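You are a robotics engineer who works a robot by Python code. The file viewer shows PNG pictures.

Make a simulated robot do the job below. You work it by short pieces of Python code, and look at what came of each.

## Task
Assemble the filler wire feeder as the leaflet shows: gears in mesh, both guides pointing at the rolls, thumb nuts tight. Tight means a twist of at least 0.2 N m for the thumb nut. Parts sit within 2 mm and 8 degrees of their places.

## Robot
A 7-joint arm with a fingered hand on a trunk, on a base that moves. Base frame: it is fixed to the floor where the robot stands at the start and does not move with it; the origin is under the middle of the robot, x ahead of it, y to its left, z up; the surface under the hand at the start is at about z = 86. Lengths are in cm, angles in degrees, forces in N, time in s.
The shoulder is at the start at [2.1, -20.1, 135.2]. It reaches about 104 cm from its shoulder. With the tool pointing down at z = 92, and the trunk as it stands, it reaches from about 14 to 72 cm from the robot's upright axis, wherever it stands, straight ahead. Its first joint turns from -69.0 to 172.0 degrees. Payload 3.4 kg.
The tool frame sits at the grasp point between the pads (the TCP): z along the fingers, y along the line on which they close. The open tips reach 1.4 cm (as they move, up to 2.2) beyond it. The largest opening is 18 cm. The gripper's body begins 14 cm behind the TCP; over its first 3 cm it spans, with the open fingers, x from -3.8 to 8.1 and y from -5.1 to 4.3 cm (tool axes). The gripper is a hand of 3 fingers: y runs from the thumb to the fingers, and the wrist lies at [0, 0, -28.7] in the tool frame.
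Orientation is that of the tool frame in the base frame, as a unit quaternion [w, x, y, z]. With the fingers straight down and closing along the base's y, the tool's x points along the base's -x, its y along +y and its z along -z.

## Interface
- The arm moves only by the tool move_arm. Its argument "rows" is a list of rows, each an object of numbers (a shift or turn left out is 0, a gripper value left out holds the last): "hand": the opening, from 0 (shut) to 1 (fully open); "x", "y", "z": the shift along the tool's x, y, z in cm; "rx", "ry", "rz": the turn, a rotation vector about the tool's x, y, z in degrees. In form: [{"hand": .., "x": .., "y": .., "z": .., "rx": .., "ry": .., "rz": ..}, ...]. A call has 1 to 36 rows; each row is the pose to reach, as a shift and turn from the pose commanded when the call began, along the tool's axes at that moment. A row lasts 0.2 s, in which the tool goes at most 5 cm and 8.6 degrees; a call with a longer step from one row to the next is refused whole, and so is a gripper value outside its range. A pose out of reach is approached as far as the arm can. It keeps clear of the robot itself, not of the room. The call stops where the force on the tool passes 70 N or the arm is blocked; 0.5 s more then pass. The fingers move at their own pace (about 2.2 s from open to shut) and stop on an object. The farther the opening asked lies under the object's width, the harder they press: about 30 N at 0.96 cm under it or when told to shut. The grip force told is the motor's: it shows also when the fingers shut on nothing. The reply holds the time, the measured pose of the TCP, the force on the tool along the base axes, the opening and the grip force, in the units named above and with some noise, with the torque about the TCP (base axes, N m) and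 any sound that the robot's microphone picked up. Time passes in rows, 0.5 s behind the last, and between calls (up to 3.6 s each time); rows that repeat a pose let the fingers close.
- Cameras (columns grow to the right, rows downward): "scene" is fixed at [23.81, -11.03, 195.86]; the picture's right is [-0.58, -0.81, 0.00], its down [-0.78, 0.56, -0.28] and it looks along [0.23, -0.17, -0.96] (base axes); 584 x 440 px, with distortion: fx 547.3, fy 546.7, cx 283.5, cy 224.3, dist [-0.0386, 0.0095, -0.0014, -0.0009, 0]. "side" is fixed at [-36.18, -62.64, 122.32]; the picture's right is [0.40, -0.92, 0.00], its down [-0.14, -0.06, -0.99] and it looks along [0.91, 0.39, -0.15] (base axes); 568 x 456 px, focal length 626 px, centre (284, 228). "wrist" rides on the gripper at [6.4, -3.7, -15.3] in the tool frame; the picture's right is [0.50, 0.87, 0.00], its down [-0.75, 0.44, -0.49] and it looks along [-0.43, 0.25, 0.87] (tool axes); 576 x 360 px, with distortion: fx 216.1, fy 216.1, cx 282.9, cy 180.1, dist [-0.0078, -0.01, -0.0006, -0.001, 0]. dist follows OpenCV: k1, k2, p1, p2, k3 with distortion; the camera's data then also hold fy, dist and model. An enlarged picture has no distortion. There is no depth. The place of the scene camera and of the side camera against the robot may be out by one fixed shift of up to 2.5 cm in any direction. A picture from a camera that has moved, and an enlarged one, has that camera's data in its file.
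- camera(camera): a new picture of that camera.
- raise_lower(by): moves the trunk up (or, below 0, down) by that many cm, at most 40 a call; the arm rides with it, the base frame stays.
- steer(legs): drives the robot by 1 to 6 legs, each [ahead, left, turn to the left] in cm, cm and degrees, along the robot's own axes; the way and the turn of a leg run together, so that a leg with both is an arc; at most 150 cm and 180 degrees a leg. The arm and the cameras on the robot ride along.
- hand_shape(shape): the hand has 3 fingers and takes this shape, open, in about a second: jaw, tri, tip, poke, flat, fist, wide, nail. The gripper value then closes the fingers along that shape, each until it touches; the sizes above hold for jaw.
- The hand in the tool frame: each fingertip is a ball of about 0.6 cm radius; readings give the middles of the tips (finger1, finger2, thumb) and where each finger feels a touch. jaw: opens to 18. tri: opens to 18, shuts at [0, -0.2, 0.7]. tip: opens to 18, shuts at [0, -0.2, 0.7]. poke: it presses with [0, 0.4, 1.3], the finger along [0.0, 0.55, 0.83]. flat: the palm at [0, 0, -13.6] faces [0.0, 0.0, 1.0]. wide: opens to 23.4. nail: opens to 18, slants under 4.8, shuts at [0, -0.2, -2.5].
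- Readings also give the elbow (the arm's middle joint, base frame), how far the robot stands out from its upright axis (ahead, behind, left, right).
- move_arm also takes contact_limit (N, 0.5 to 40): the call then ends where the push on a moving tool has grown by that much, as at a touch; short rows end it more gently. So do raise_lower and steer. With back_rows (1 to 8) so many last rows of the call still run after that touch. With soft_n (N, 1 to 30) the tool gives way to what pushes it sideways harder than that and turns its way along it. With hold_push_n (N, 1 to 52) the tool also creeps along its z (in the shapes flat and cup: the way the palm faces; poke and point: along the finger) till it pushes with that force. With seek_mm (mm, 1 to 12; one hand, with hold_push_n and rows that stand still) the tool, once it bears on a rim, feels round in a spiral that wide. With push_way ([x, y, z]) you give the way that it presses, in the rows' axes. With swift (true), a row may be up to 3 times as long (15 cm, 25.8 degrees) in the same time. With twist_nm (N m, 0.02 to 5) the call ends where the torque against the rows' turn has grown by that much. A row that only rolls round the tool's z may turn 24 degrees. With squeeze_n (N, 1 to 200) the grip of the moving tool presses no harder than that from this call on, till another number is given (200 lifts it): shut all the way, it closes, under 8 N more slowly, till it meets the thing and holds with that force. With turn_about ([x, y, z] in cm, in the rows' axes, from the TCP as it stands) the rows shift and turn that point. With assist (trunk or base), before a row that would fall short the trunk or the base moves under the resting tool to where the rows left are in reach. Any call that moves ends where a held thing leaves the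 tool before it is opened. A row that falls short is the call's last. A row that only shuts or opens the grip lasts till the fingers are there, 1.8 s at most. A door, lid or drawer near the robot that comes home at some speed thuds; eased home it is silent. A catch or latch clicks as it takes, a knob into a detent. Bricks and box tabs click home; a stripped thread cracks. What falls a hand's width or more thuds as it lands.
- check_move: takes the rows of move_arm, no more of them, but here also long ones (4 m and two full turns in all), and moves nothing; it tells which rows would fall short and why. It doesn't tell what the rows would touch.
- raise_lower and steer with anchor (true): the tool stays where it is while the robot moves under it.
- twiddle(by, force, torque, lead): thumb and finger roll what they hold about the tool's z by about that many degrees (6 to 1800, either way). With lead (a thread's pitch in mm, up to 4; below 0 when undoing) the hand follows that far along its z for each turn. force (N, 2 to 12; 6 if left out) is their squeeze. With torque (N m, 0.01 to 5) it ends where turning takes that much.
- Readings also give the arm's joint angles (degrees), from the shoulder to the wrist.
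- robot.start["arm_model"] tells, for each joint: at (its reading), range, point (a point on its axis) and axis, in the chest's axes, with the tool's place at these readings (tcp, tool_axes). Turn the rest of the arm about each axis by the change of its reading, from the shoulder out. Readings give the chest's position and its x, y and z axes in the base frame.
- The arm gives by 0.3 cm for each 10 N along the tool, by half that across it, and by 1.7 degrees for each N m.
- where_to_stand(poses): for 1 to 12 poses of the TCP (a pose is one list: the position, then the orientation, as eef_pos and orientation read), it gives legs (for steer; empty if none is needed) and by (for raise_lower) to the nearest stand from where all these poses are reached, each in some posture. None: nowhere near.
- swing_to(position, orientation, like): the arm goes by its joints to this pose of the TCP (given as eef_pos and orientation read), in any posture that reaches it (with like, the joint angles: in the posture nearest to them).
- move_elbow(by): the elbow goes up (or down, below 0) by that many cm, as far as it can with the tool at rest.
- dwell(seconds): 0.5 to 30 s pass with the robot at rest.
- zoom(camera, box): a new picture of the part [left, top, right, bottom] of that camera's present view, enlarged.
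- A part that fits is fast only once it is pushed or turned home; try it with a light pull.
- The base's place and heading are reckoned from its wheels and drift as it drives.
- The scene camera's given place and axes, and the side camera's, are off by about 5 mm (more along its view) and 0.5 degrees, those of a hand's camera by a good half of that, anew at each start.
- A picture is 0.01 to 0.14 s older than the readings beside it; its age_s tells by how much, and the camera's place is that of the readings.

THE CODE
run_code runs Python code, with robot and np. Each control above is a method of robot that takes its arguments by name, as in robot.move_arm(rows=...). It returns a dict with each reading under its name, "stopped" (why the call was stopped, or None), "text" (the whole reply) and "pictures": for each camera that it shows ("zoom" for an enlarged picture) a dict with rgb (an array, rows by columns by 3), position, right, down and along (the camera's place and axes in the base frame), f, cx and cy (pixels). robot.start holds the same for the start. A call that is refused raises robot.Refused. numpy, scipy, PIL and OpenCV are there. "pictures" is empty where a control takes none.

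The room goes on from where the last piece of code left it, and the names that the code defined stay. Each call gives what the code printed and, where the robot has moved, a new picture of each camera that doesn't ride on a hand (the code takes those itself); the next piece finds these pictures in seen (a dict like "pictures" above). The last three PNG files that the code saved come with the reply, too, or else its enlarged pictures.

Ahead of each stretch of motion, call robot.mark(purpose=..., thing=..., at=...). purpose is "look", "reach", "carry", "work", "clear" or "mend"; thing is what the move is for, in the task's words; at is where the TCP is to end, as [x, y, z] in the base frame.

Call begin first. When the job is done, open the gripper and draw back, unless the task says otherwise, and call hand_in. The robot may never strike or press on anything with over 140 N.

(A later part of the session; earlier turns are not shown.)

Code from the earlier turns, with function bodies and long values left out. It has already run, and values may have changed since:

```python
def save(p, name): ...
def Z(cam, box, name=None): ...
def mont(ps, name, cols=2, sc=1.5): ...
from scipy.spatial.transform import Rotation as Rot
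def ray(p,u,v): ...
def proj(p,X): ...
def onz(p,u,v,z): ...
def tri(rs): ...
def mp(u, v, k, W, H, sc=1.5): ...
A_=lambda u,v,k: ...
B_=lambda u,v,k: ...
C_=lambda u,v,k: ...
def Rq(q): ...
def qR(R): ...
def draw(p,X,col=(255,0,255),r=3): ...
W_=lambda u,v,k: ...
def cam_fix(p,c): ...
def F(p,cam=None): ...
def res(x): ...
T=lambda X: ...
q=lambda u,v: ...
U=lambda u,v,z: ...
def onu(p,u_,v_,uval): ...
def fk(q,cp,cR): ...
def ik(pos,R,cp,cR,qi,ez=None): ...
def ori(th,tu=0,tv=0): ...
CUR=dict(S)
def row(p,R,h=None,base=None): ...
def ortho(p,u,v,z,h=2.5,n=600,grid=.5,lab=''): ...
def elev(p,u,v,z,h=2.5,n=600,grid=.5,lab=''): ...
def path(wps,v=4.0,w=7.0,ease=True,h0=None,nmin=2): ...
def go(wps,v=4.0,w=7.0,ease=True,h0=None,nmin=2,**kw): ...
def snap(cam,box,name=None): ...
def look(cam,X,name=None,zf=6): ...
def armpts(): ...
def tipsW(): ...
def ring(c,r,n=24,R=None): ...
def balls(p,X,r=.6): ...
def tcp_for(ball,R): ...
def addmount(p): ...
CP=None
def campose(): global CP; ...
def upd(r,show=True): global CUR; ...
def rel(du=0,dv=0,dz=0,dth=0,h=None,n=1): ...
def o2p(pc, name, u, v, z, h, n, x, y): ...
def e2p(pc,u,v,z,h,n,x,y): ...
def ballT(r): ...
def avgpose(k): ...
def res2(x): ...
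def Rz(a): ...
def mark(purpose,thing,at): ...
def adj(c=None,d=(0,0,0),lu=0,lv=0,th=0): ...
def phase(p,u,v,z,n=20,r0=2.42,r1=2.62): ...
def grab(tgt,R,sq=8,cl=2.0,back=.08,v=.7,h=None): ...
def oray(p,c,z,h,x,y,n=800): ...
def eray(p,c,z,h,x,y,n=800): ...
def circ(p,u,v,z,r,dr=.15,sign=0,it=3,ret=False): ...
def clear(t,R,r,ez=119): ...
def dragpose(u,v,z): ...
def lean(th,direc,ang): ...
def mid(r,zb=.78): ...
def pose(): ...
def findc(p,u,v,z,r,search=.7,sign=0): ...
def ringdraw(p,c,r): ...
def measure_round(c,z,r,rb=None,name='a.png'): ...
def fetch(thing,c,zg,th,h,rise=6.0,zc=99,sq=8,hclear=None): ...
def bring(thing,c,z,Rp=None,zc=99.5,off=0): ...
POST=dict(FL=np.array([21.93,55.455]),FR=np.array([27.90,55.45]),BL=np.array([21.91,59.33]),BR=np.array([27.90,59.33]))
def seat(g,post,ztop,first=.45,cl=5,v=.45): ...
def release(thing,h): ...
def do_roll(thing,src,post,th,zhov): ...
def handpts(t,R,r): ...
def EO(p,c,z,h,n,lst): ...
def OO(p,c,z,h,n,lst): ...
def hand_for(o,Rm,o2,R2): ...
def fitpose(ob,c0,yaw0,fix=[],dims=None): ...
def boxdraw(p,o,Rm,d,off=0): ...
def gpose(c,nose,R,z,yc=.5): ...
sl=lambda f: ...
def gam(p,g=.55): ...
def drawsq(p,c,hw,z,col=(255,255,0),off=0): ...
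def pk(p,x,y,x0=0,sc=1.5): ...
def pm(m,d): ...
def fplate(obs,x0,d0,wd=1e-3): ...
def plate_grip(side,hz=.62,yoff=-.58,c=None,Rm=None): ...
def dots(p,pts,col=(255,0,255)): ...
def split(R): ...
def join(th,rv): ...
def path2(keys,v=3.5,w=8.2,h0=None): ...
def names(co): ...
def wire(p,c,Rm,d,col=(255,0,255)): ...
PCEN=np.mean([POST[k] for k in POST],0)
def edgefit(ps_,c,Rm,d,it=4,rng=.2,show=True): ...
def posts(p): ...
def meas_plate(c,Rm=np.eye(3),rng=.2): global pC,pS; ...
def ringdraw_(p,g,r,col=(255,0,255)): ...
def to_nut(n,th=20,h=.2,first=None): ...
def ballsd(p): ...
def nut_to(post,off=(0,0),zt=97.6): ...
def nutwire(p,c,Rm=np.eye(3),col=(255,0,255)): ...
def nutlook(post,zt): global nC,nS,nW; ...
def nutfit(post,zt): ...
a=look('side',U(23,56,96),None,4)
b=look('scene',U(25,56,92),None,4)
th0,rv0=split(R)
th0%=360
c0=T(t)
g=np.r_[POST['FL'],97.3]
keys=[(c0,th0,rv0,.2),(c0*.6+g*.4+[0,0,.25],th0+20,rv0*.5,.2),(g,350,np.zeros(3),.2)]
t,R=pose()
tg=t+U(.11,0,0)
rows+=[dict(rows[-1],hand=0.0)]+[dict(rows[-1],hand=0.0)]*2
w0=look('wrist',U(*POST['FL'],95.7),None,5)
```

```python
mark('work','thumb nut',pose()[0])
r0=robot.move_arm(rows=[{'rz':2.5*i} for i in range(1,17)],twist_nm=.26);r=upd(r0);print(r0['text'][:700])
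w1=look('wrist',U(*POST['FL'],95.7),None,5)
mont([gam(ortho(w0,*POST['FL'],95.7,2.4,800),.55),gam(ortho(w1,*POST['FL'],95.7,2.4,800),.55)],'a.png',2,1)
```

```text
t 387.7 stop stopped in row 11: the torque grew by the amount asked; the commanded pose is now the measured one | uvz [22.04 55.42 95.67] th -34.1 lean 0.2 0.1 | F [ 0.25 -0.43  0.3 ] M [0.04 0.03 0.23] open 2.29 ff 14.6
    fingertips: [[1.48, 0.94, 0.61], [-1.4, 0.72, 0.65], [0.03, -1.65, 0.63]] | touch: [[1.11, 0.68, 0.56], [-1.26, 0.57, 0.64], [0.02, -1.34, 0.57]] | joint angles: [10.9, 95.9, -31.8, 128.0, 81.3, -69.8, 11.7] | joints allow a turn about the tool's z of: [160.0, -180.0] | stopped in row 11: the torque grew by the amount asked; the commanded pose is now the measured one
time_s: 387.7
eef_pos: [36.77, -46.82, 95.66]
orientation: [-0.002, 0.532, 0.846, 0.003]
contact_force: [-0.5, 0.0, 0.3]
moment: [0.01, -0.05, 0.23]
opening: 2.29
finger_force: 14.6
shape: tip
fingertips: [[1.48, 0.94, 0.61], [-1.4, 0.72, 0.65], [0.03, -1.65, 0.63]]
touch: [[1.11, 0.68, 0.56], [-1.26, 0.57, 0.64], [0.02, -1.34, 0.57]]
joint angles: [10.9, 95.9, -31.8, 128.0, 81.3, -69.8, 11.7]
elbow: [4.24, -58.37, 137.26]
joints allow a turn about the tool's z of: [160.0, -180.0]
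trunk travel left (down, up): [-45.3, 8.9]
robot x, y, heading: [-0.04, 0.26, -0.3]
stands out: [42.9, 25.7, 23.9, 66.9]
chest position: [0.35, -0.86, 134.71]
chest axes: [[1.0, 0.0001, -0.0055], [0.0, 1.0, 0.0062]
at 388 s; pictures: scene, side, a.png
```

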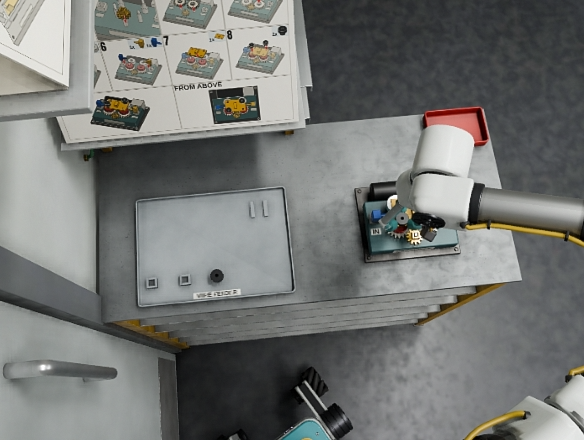

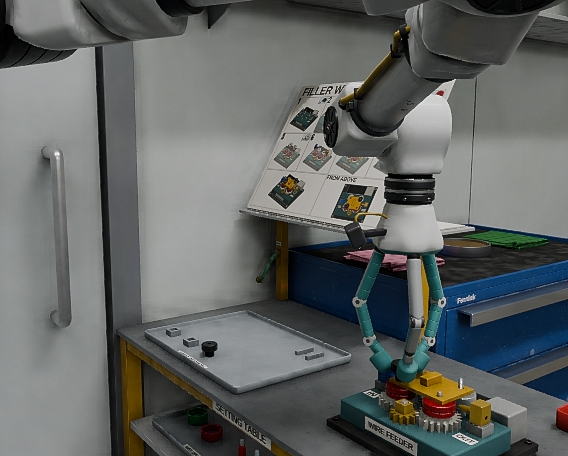

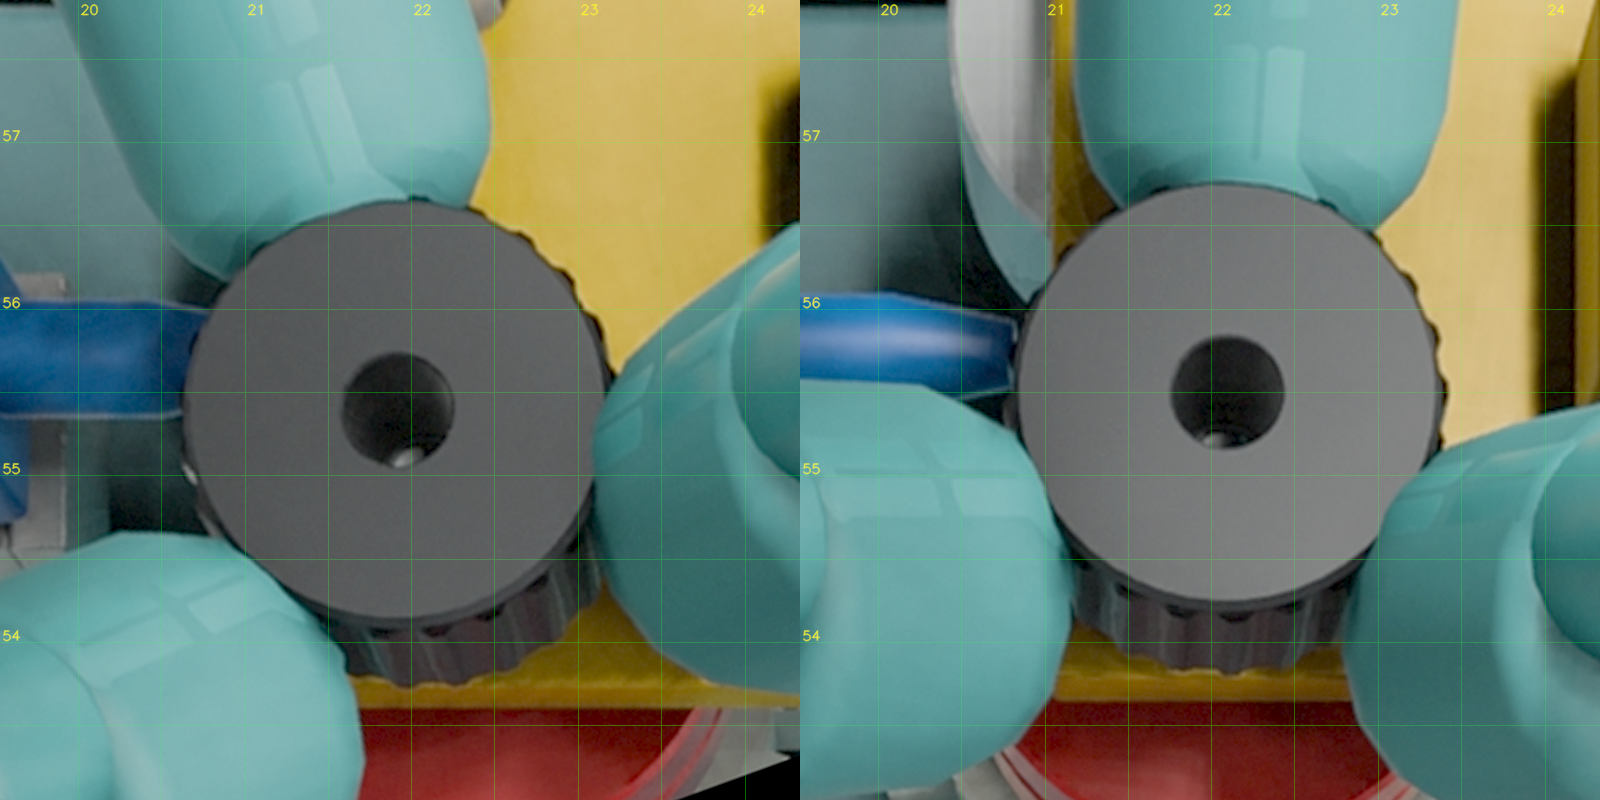

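```python
r0=robot.move_arm(rows=[{'rz':1.2*i} for i in range(1,8)],twist_nm=.08);r=upd(r0)
w2=look('wrist',U(*POST['FL'],95.7),None,5)
mont([gam(ortho(w1,*POST['FL'],95.7,2.4,800),.55),gam(ortho(w2,*POST['FL'],95.7,2.4,800),.55)],'a.png',2,1)
```

```text
t 389.7 stop None | uvz [22.01 54.75 95.62] th -43.0 lean 0.2 0.5 | F [  2.56 -10.77   1.2 ] M [-0.02 -0.01  0.05] open 1.84 ff 14.1
    fingertips: [[1.1, 1.06, 0.54], [-0.75, -1.14, 0.1], [-0.08, -1.11, 0.46]] | touch: [[0.66, 1.02, 0.64], [-0.62, -0.83, 0.21], [-0.36, -1.04, 0.24]] | joint angles: [10.9, 96.5, -32.4, 128.4, 81.7, -69.3, 20.6] | joints allow a turn about the tool's z of: [150.0, -190.0]
at 390 s; pictures: scene, side, a.png
```

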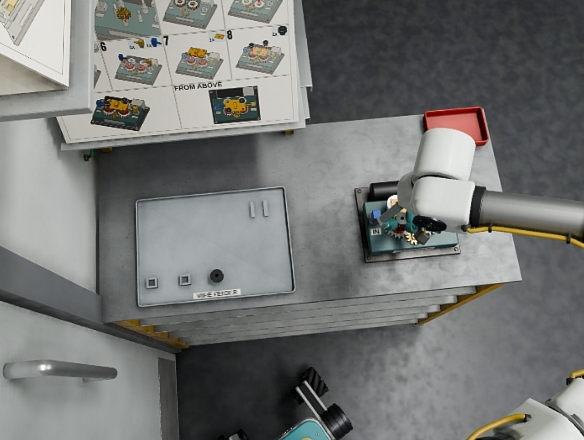

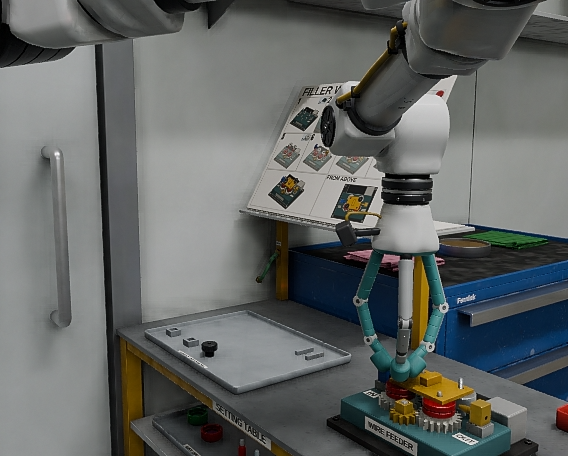

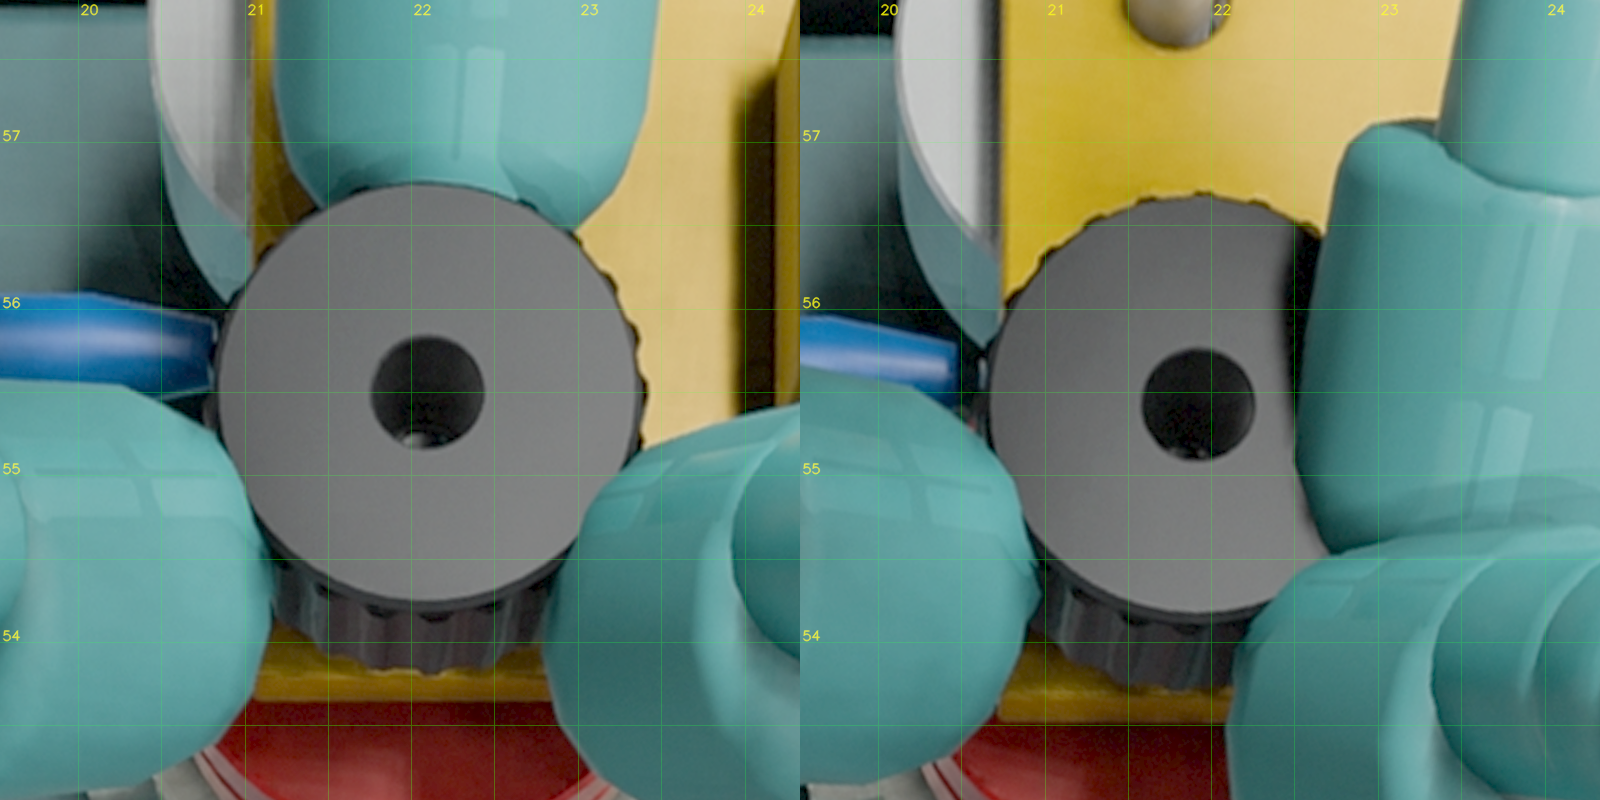

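```python
mark('mend','thumb nut',U(*POST['FL'],95.7))
r=upd(robot.move_arm(rows=[{'hand':.2}]))
print(T(CP[0]),T(np.array(CUR['eef_pos'])))
w2=look('wrist',U(*POST['FL'],95.7),None,5);s2=look('side',U(*POST['FL'],95))
print(findc(w2,*POST['FL'],95.7,.335,.45))
mont([gam(ortho(w2,*POST['FL'],95.7,2.8,800),.55),gam(elev(s2,*POST['FL'],95,2.8,800),.55)],'a.png',2,1)
```

```text
t 392.8 stop None | uvz [21.98 54.59 95.59] th -43.1 lean 0.2 0.9 | F [0.54 2.05 0.2 ] M [ 0.03  0.02 -0.04] open 3.68 ff 0.0
    mean force: [-3.22, 0.34, 0.75] | fingertips: [[2.14, 1.27, 0.74], [-2.34, 1.33, 0.79], [0.03, -2.4, 0.66]] | touch: [-, [-1.65, 1.21, 0.77], -] | joint angles: [10.9, 97.0, -32.6, 128.9, 82.0, -69.0, 21.0] | joints allow a turn about the tool's z of: [150.0, -190.0]
[22.   54.6  95.58] [21.96 54.58 95.6 ]
[21.89 55.44  0.34  1.  ]
at 393 s; pictures: scene, side, a.png
```

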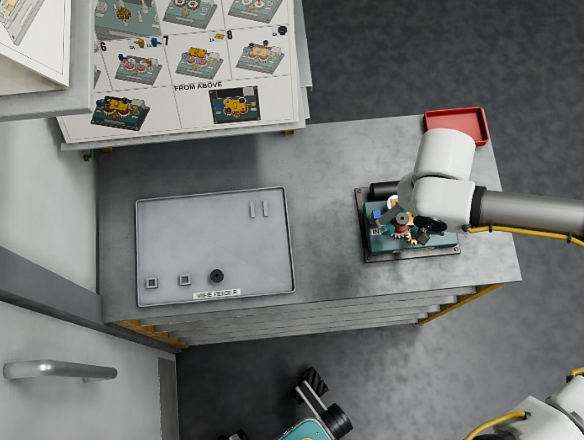

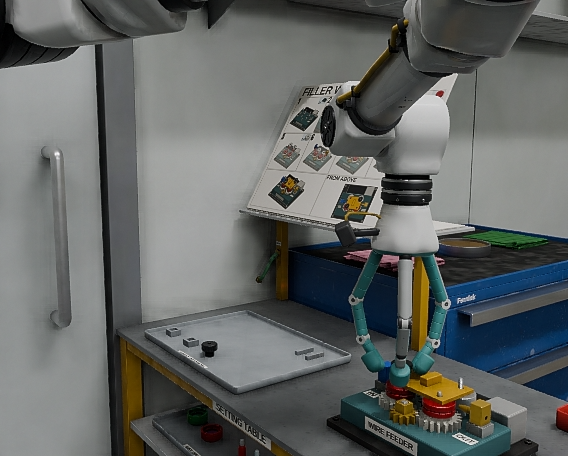

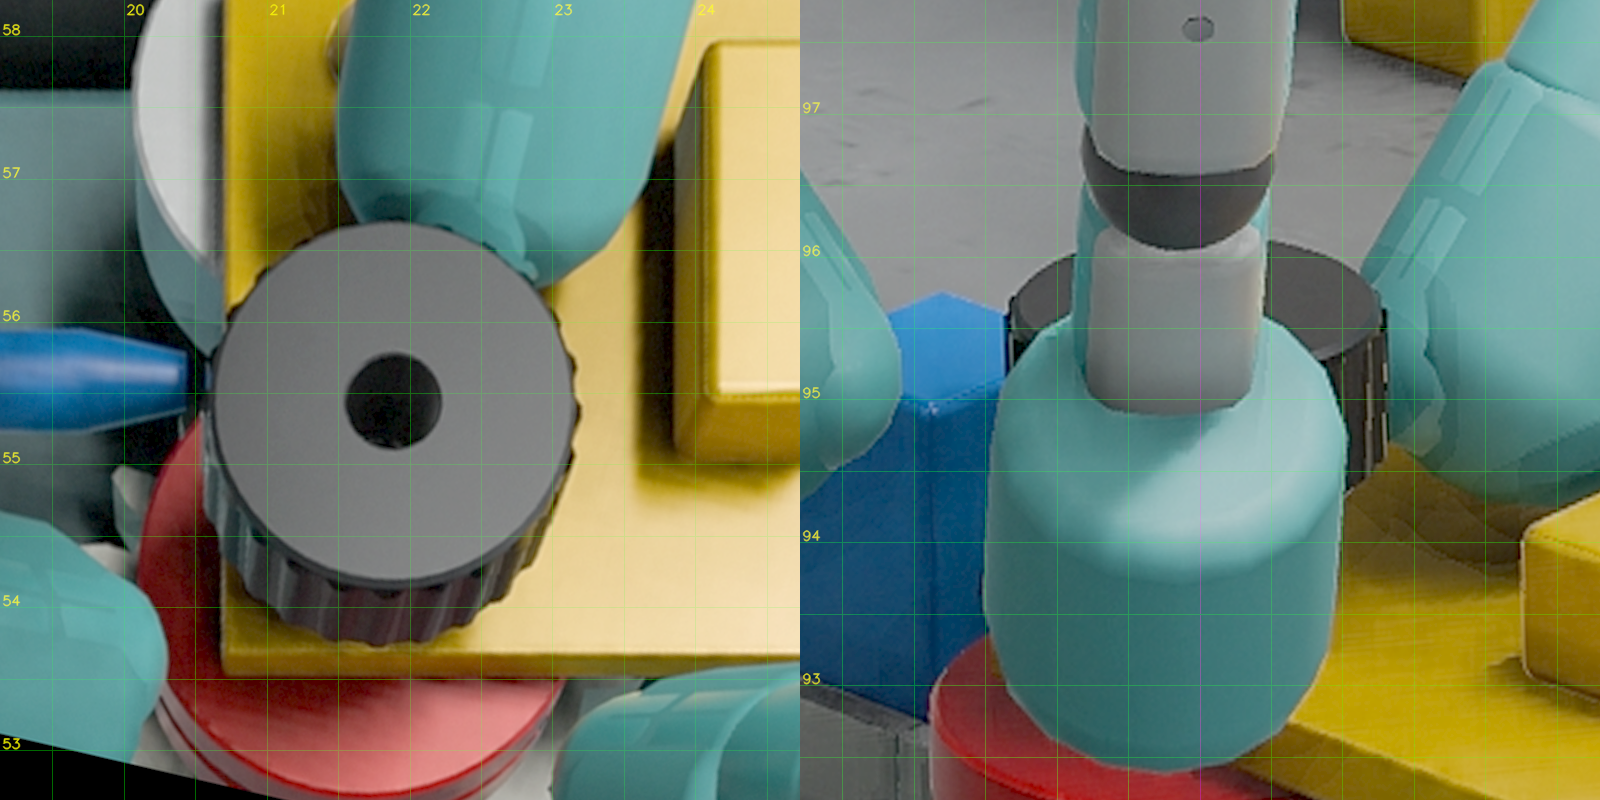

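```python
tg=U(21.91,55.44,95.70)
rows=path([(tg,ori(335))],v=.5,w=7);rows+=[dict(rows[-1]),dict(rows[-1],hand=0.0)]+[dict(rows[-1],hand=0.0)]*2
r=upd(robot.move_arm(rows=rows,squeeze_n=22))
w0=look('wrist',U(*POST['FL'],95.7),None,5)
print(findc(w0,*POST['FL'],95.7,.335,.45))
mont([gam(ortho(w0,*POST['FL'],95.7,2.4,800),.55),gam(elev(look('side',U(*POST['FL'],95)),*POST['FL'],95,2.4,800),.55)],'a.png',2,1)
```

```text
t 395.9 stop None | uvz [21.86 56.44 95.69] th -24.8 lean 0.1 -0.8 | F [-0.17  2.68 -0.4 ] M [ 0.04 -0.   -0.03] open 2.34 ff 14.9
    mean force: [0.25, -0.05, 0.14] | fingertips: [[1.39, 1.08, 0.61], [-0.61, 0.3, 0.62], [0.06, -1.72, 0.56]] | touch: [[1.34, 0.77, 0.58], [-0.13, 0.27, 0.52], [0.21, -1.49, 0.63]] | joint angles: [10.8, 95.1, -31.1, 127.3, 80.3, -70.5, 2.3] | joints allow a turn about the tool's z of: [170.0, -170.0]
[21.86 55.58  0.34  0.98]
at 396 s; pictures: scene, side, a.png
```

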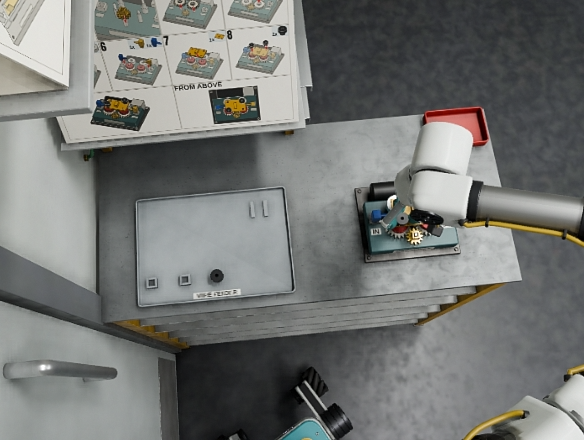

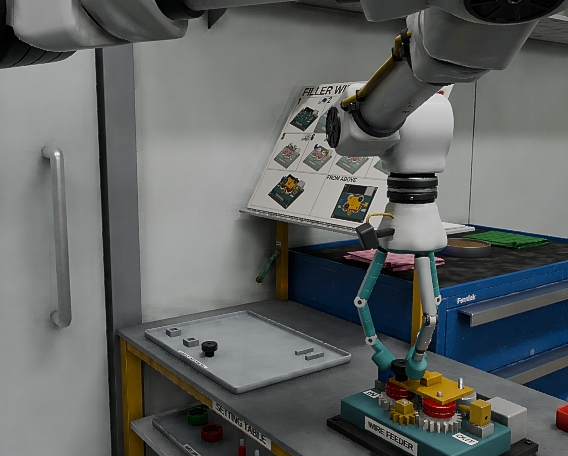

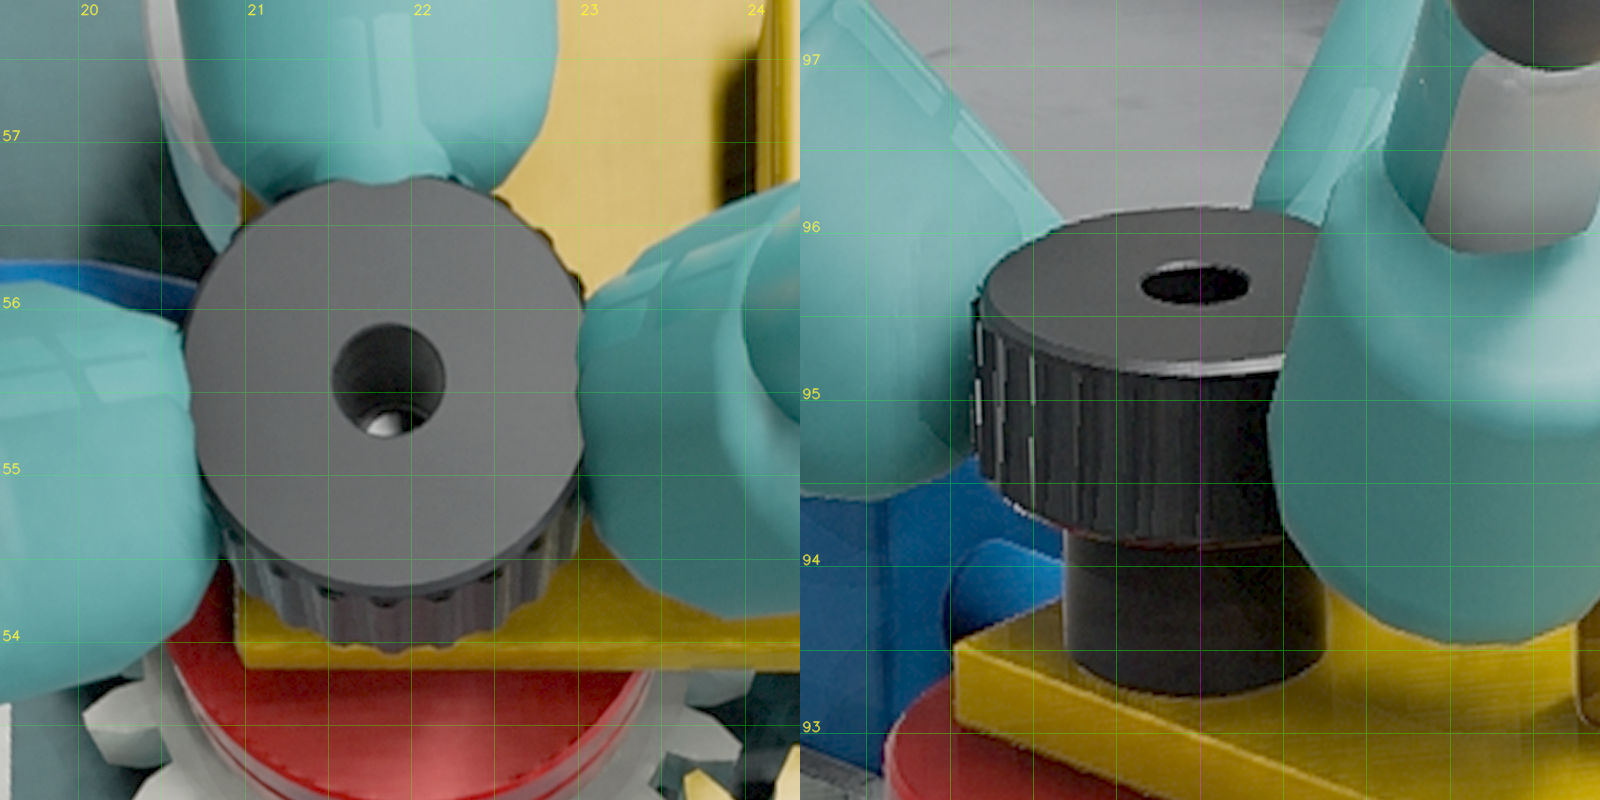

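```python
t,R=pose();d=R.T@U(.03,-.93,0);rv=np.degrees(Rot.from_matrix(R.T@ori(335)).as_rotvec())
def rr(f,h=.2): return {**{k:round(float(x*f),3) for k,x in zip(['x','y','z','rx','ry','rz'],np.r_[d,rv])},'hand':h}
r=upd(robot.move_arm(rows=[{'hand':.2},rr(.4),rr(.8),rr(1)]))
w0=look('wrist',U(*POST['FL'],95.7),None,5)
cw_=findc(w0,*POST['FL'],95.7,.335,.45);print(cw_,'nut - tcp',cw_[:2]-T(pose()[0])[:2])
mont([gam(ortho(w0,*POST['FL'],95.7,2.8,800),.55),gam(elev(look('side',U(*POST['FL'],95)),*POST['FL'],95,2.8,800),.55)],'a.png',2,1)
```

```text
t 397.9 stop None | uvz [21.86 55.33 95.81] th -25.3 lean -0.3 -0.2 | F [ 0.37 -0.25 -0.8 ] M [ 0.01 -0.01  0.01] open 3.7 ff 0.0
    fingertips: [[2.11, 1.24, 0.68], [-2.11, 1.17, 0.65], [-0.06, -2.47, 0.66]] | joint angles: [10.6, 95.6, -31.3, 128.4, 80.5, -70.7, 3.6] | joints allow a turn about the tool's z of: [170.0, -170.0]
[21.92 55.35  0.34  0.98] nut - tcp [0.06 0.03]
at 398 s; pictures: scene, side, a.png
```

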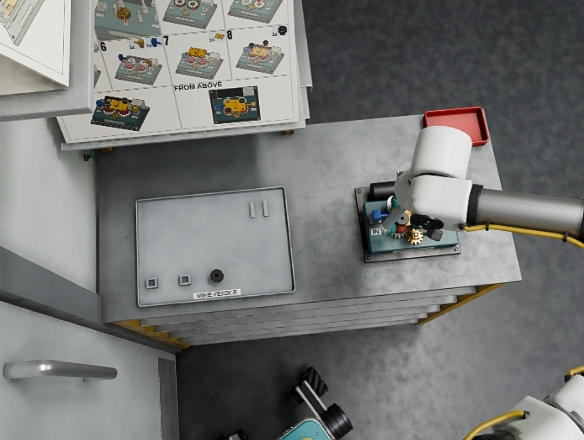

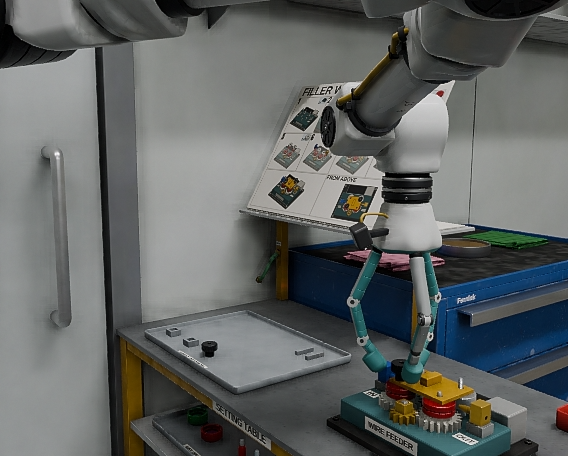

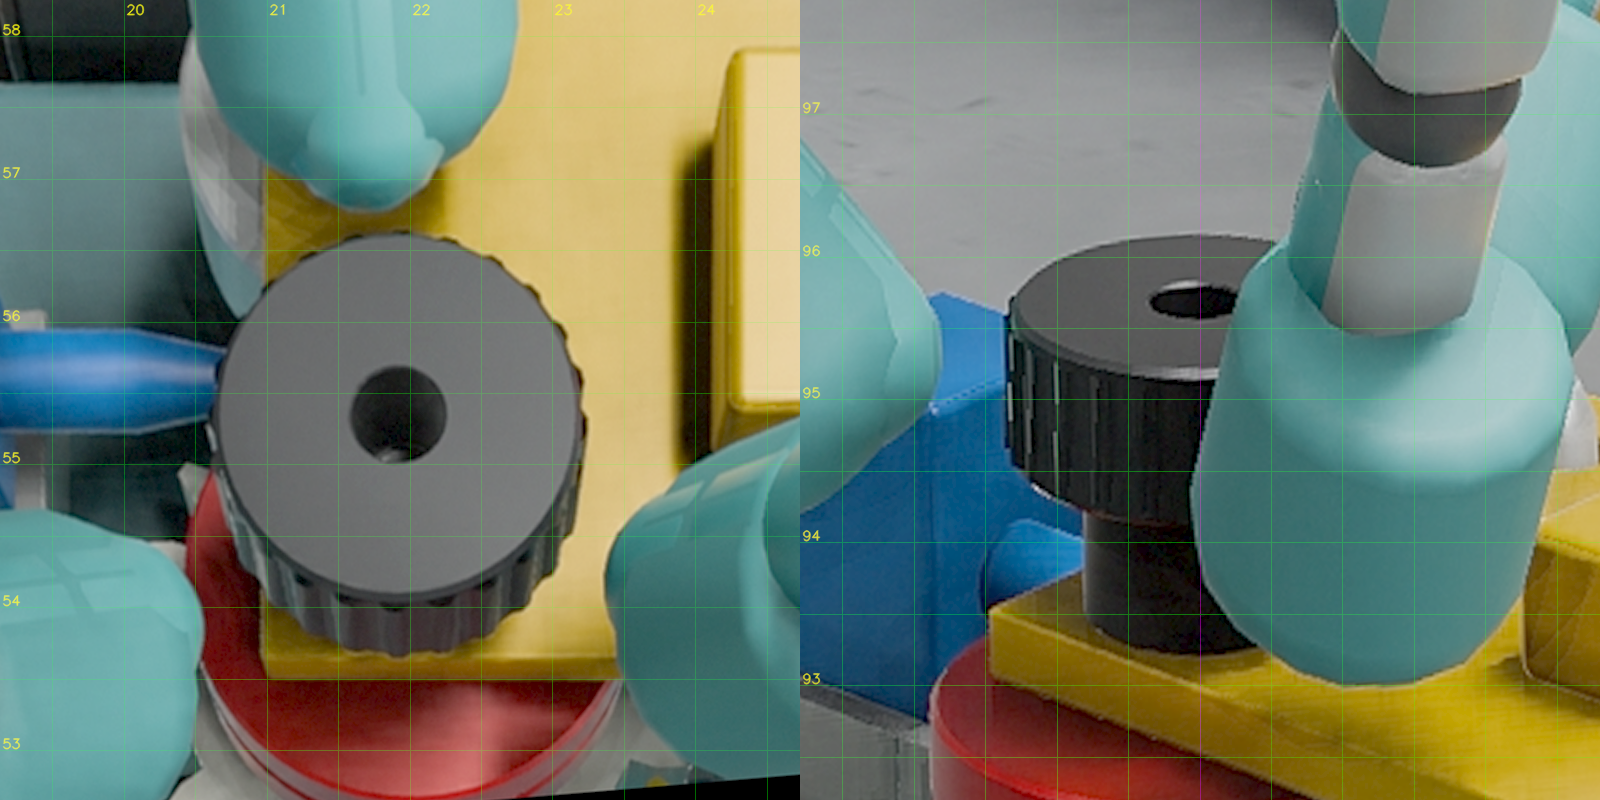

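```python
rows=rel(.06,.04,-.1);rows+=[dict(rows[-1],hand=0.0)]*4
r=upd(robot.move_arm(rows=rows,squeeze_n=22))
w0=look('wrist',U(*POST['FL'],95.7),None,5);s0=look('side',U(*POST['FL'],95))
cw_=findc(w0,*POST['FL'],95.7,.335,.45);print(cw_,'nut - tcp',cw_[:2]-T(pose()[0])[:2])
mont([gam(ortho(w0,*POST['FL'],95.7,2.4,800),.55),gam(elev(s0,*POST['FL'],95,2.4,800),.55)],'a.png',2,1)
```

```text
t 400.4 stop None | uvz [21.9  55.38 95.66] th -25.4 lean -0.3 -0.1 | F [ 1.14 -0.38  0.2 ] M [0.   0.01 0.  ] open 2.3 ff 15.3
    mean force: [-0.56, 0.09, -0.03] | fingertips: [[1.36, 0.87, 0.67], [-1.39, 0.82, 0.73], [-0.05, -1.71, 0.7]] | touch: [[1.01, 0.65, 0.8], [-1.09, 0.6, 0.68], [0.0, -1.12, 0.66]] | joint angles: [10.5, 95.6, -31.4, 128.3, 80.5, -70.6, 3.5] | joints allow a turn about the tool's z of: [170.0, -170.0]
[21.95 55.38  0.34  0.97] nut - tcp [ 0.05 -0.  ]
at 400 s; pictures: scene, side, a.png
```

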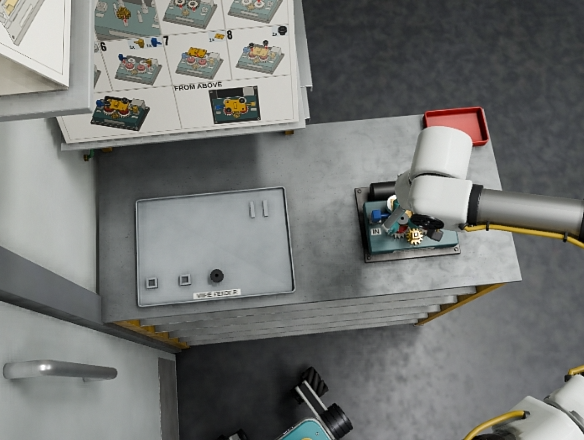

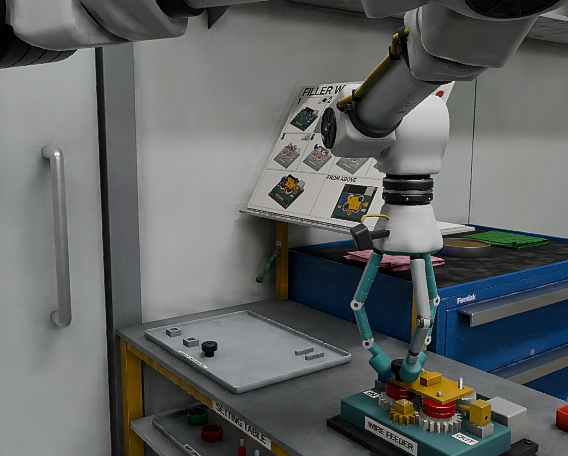

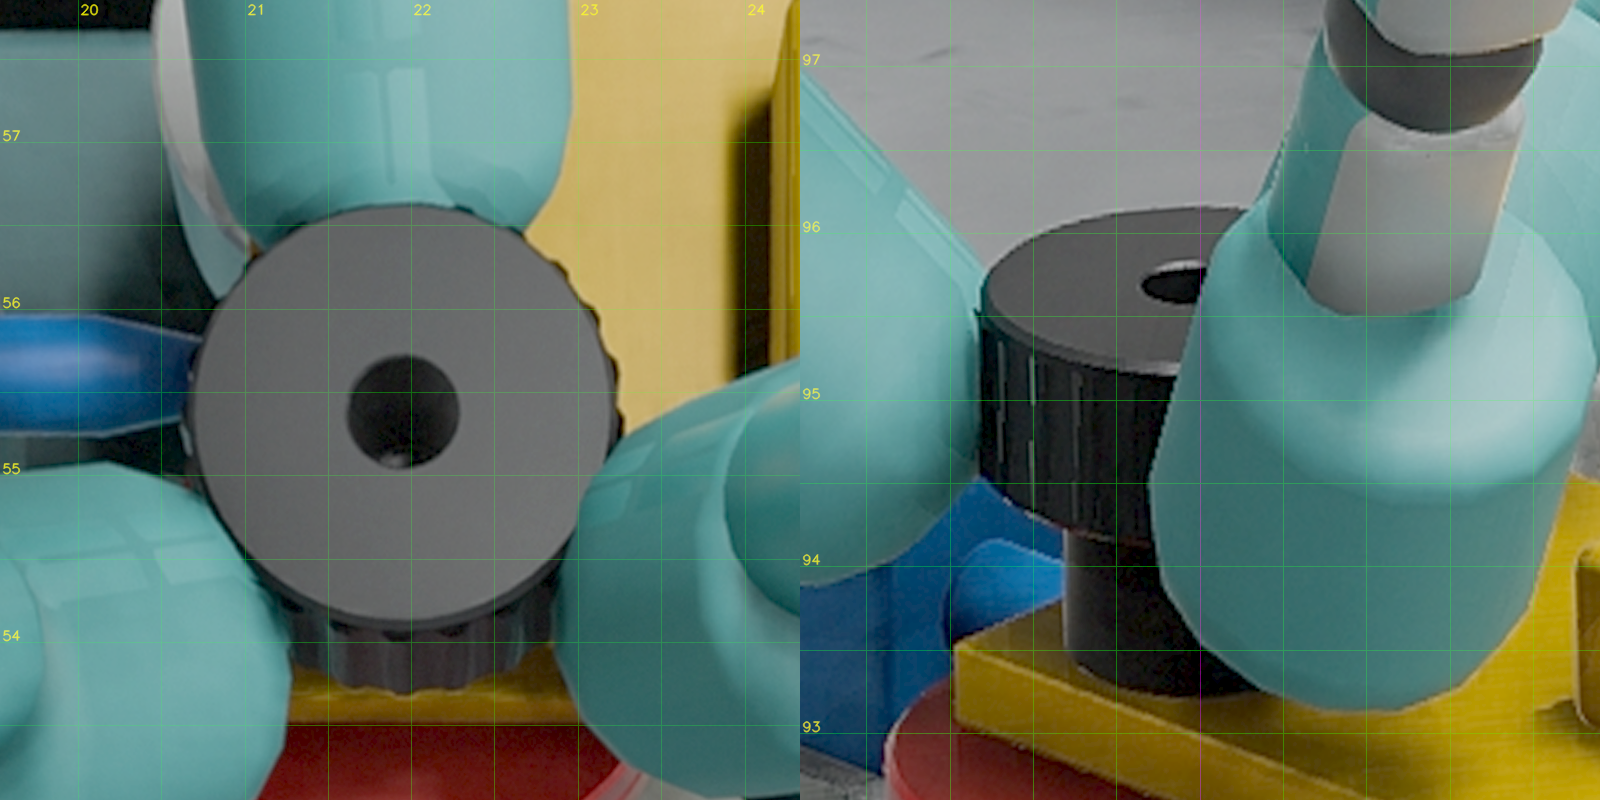

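```python
mark('work','thumb nut',pose()[0])
r0=robot.move_arm(rows=[{'rz':1.2*i} for i in range(1,13)],twist_nm=.24);r=upd(r0)
w1=look('wrist',U(*POST['FL'],95.7),None,5);s1=look('side',U(*POST['FL'],95))
mont([gam(ortho(w0,*POST['FL'],95.7,1.9,700),.5),gam(ortho(w1,*POST['FL'],95.7,1.9,700),.5),gam(elev(s0,*POST['FL'],95,1.6,700),.45),gam(elev(s1,*POST['FL'],95,1.6,700),.45)],'a.png',2,1)
```

```text
t 403.7 stop None | uvz [21.96 55.47 95.65] th -38.8 lean -0.3 0.3 | F [ 4.74  0.79 -0.1 ] M [-0.03 -0.02  0.24] open 2.37 ff 21.7
    fingertips: [[1.48, 0.61, 0.69], [-1.22, 0.97, 0.56], [0.01, -1.46, 0.56]] | touch: [[1.19, 0.51, 0.73], [-1.0, 0.73, 0.65], [0.02, -1.1, 0.59]] | joint angles: [10.9, 95.2, -31.3, 128.2, 80.8, -71.2, 16.9] | joints allow a turn about the tool's z of: [150.0, -190.0]
at 404 s; pictures: scene, side, a.png
```

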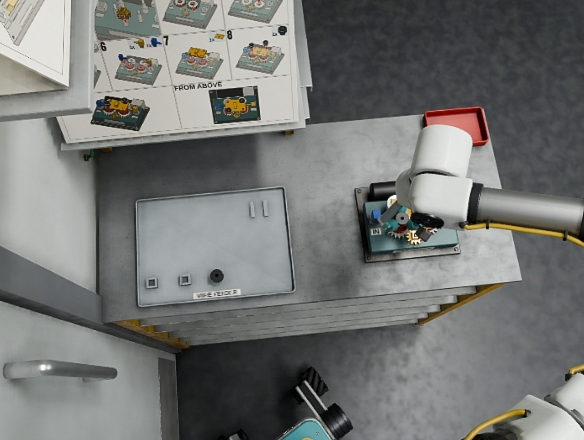

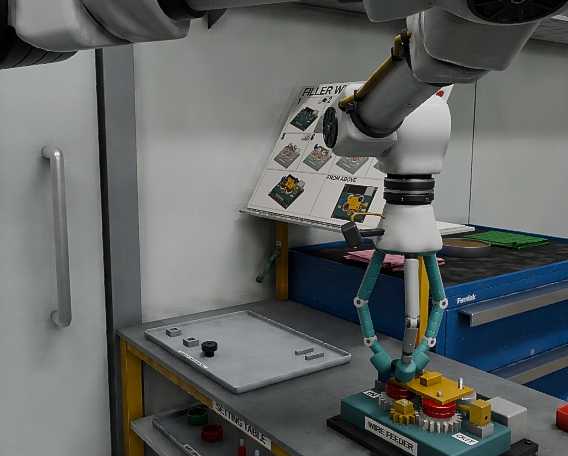

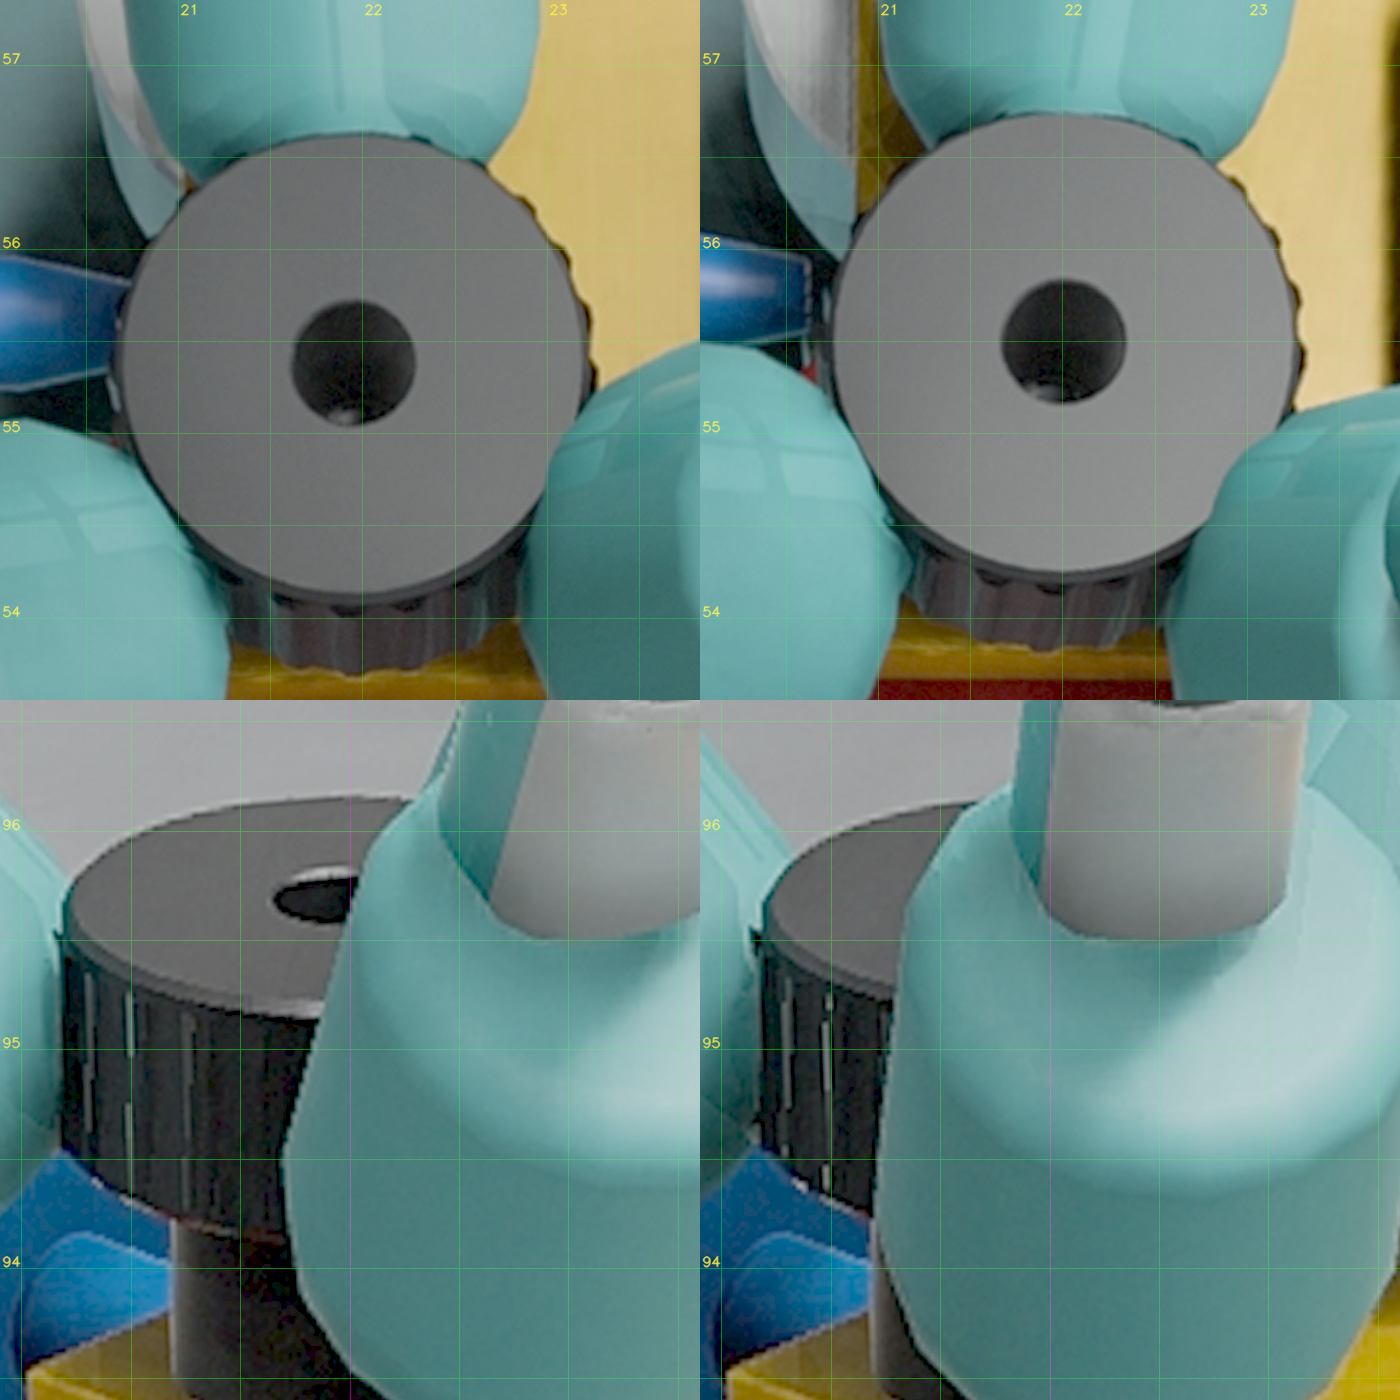

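```python
r0=robot.move_arm(rows=[{'rz':1.0*i} for i in range(1,5)],twist_nm=.06);r=upd(r0)
w2=look('wrist',U(*POST['FL'],95.7),None,5);s2=look('side',U(*POST['FL'],95))
mont([gam(ortho(w1,*POST['FL'],95.7,1.9,700),.5),gam(ortho(w2,*POST['FL'],95.7,1.9,700),.5),gam(elev(s1,*POST['FL'],95,1.6,700),.45),gam(elev(s2,*POST['FL'],95,1.6,700),.45)],'a.png',2,1)
```

```text
t 405.4 stop stopped in row 4: the torque grew by the amount asked; the commanded pose is now the measured one | uvz [21.84 55.35 95.63] th -42.0 lean 0.0 0.2 | F [1.91 1.69 0.1 ] M [0.01 0.02 0.29] open 2.45 ff 22.1
    fingertips: [[1.44, 0.82, 0.71], [-1.23, 0.87, 0.58], [-0.04, -1.69, 0.64]] | touch: [[1.13, 0.61, 0.62], [-1.03, 0.67, 0.57], [-0.04, -1.15, 0.63]] | joint angles: [10.8, 95.5, -31.6, 128.2, 81.0, -70.6, 19.9] | joints allow a turn about the tool's z of: [150.0, -190.0] | stopped in row 4: the torque grew by the amount asked; the commanded pose is now the measured one
at 405 s; pictures: scene, side, a.png
```

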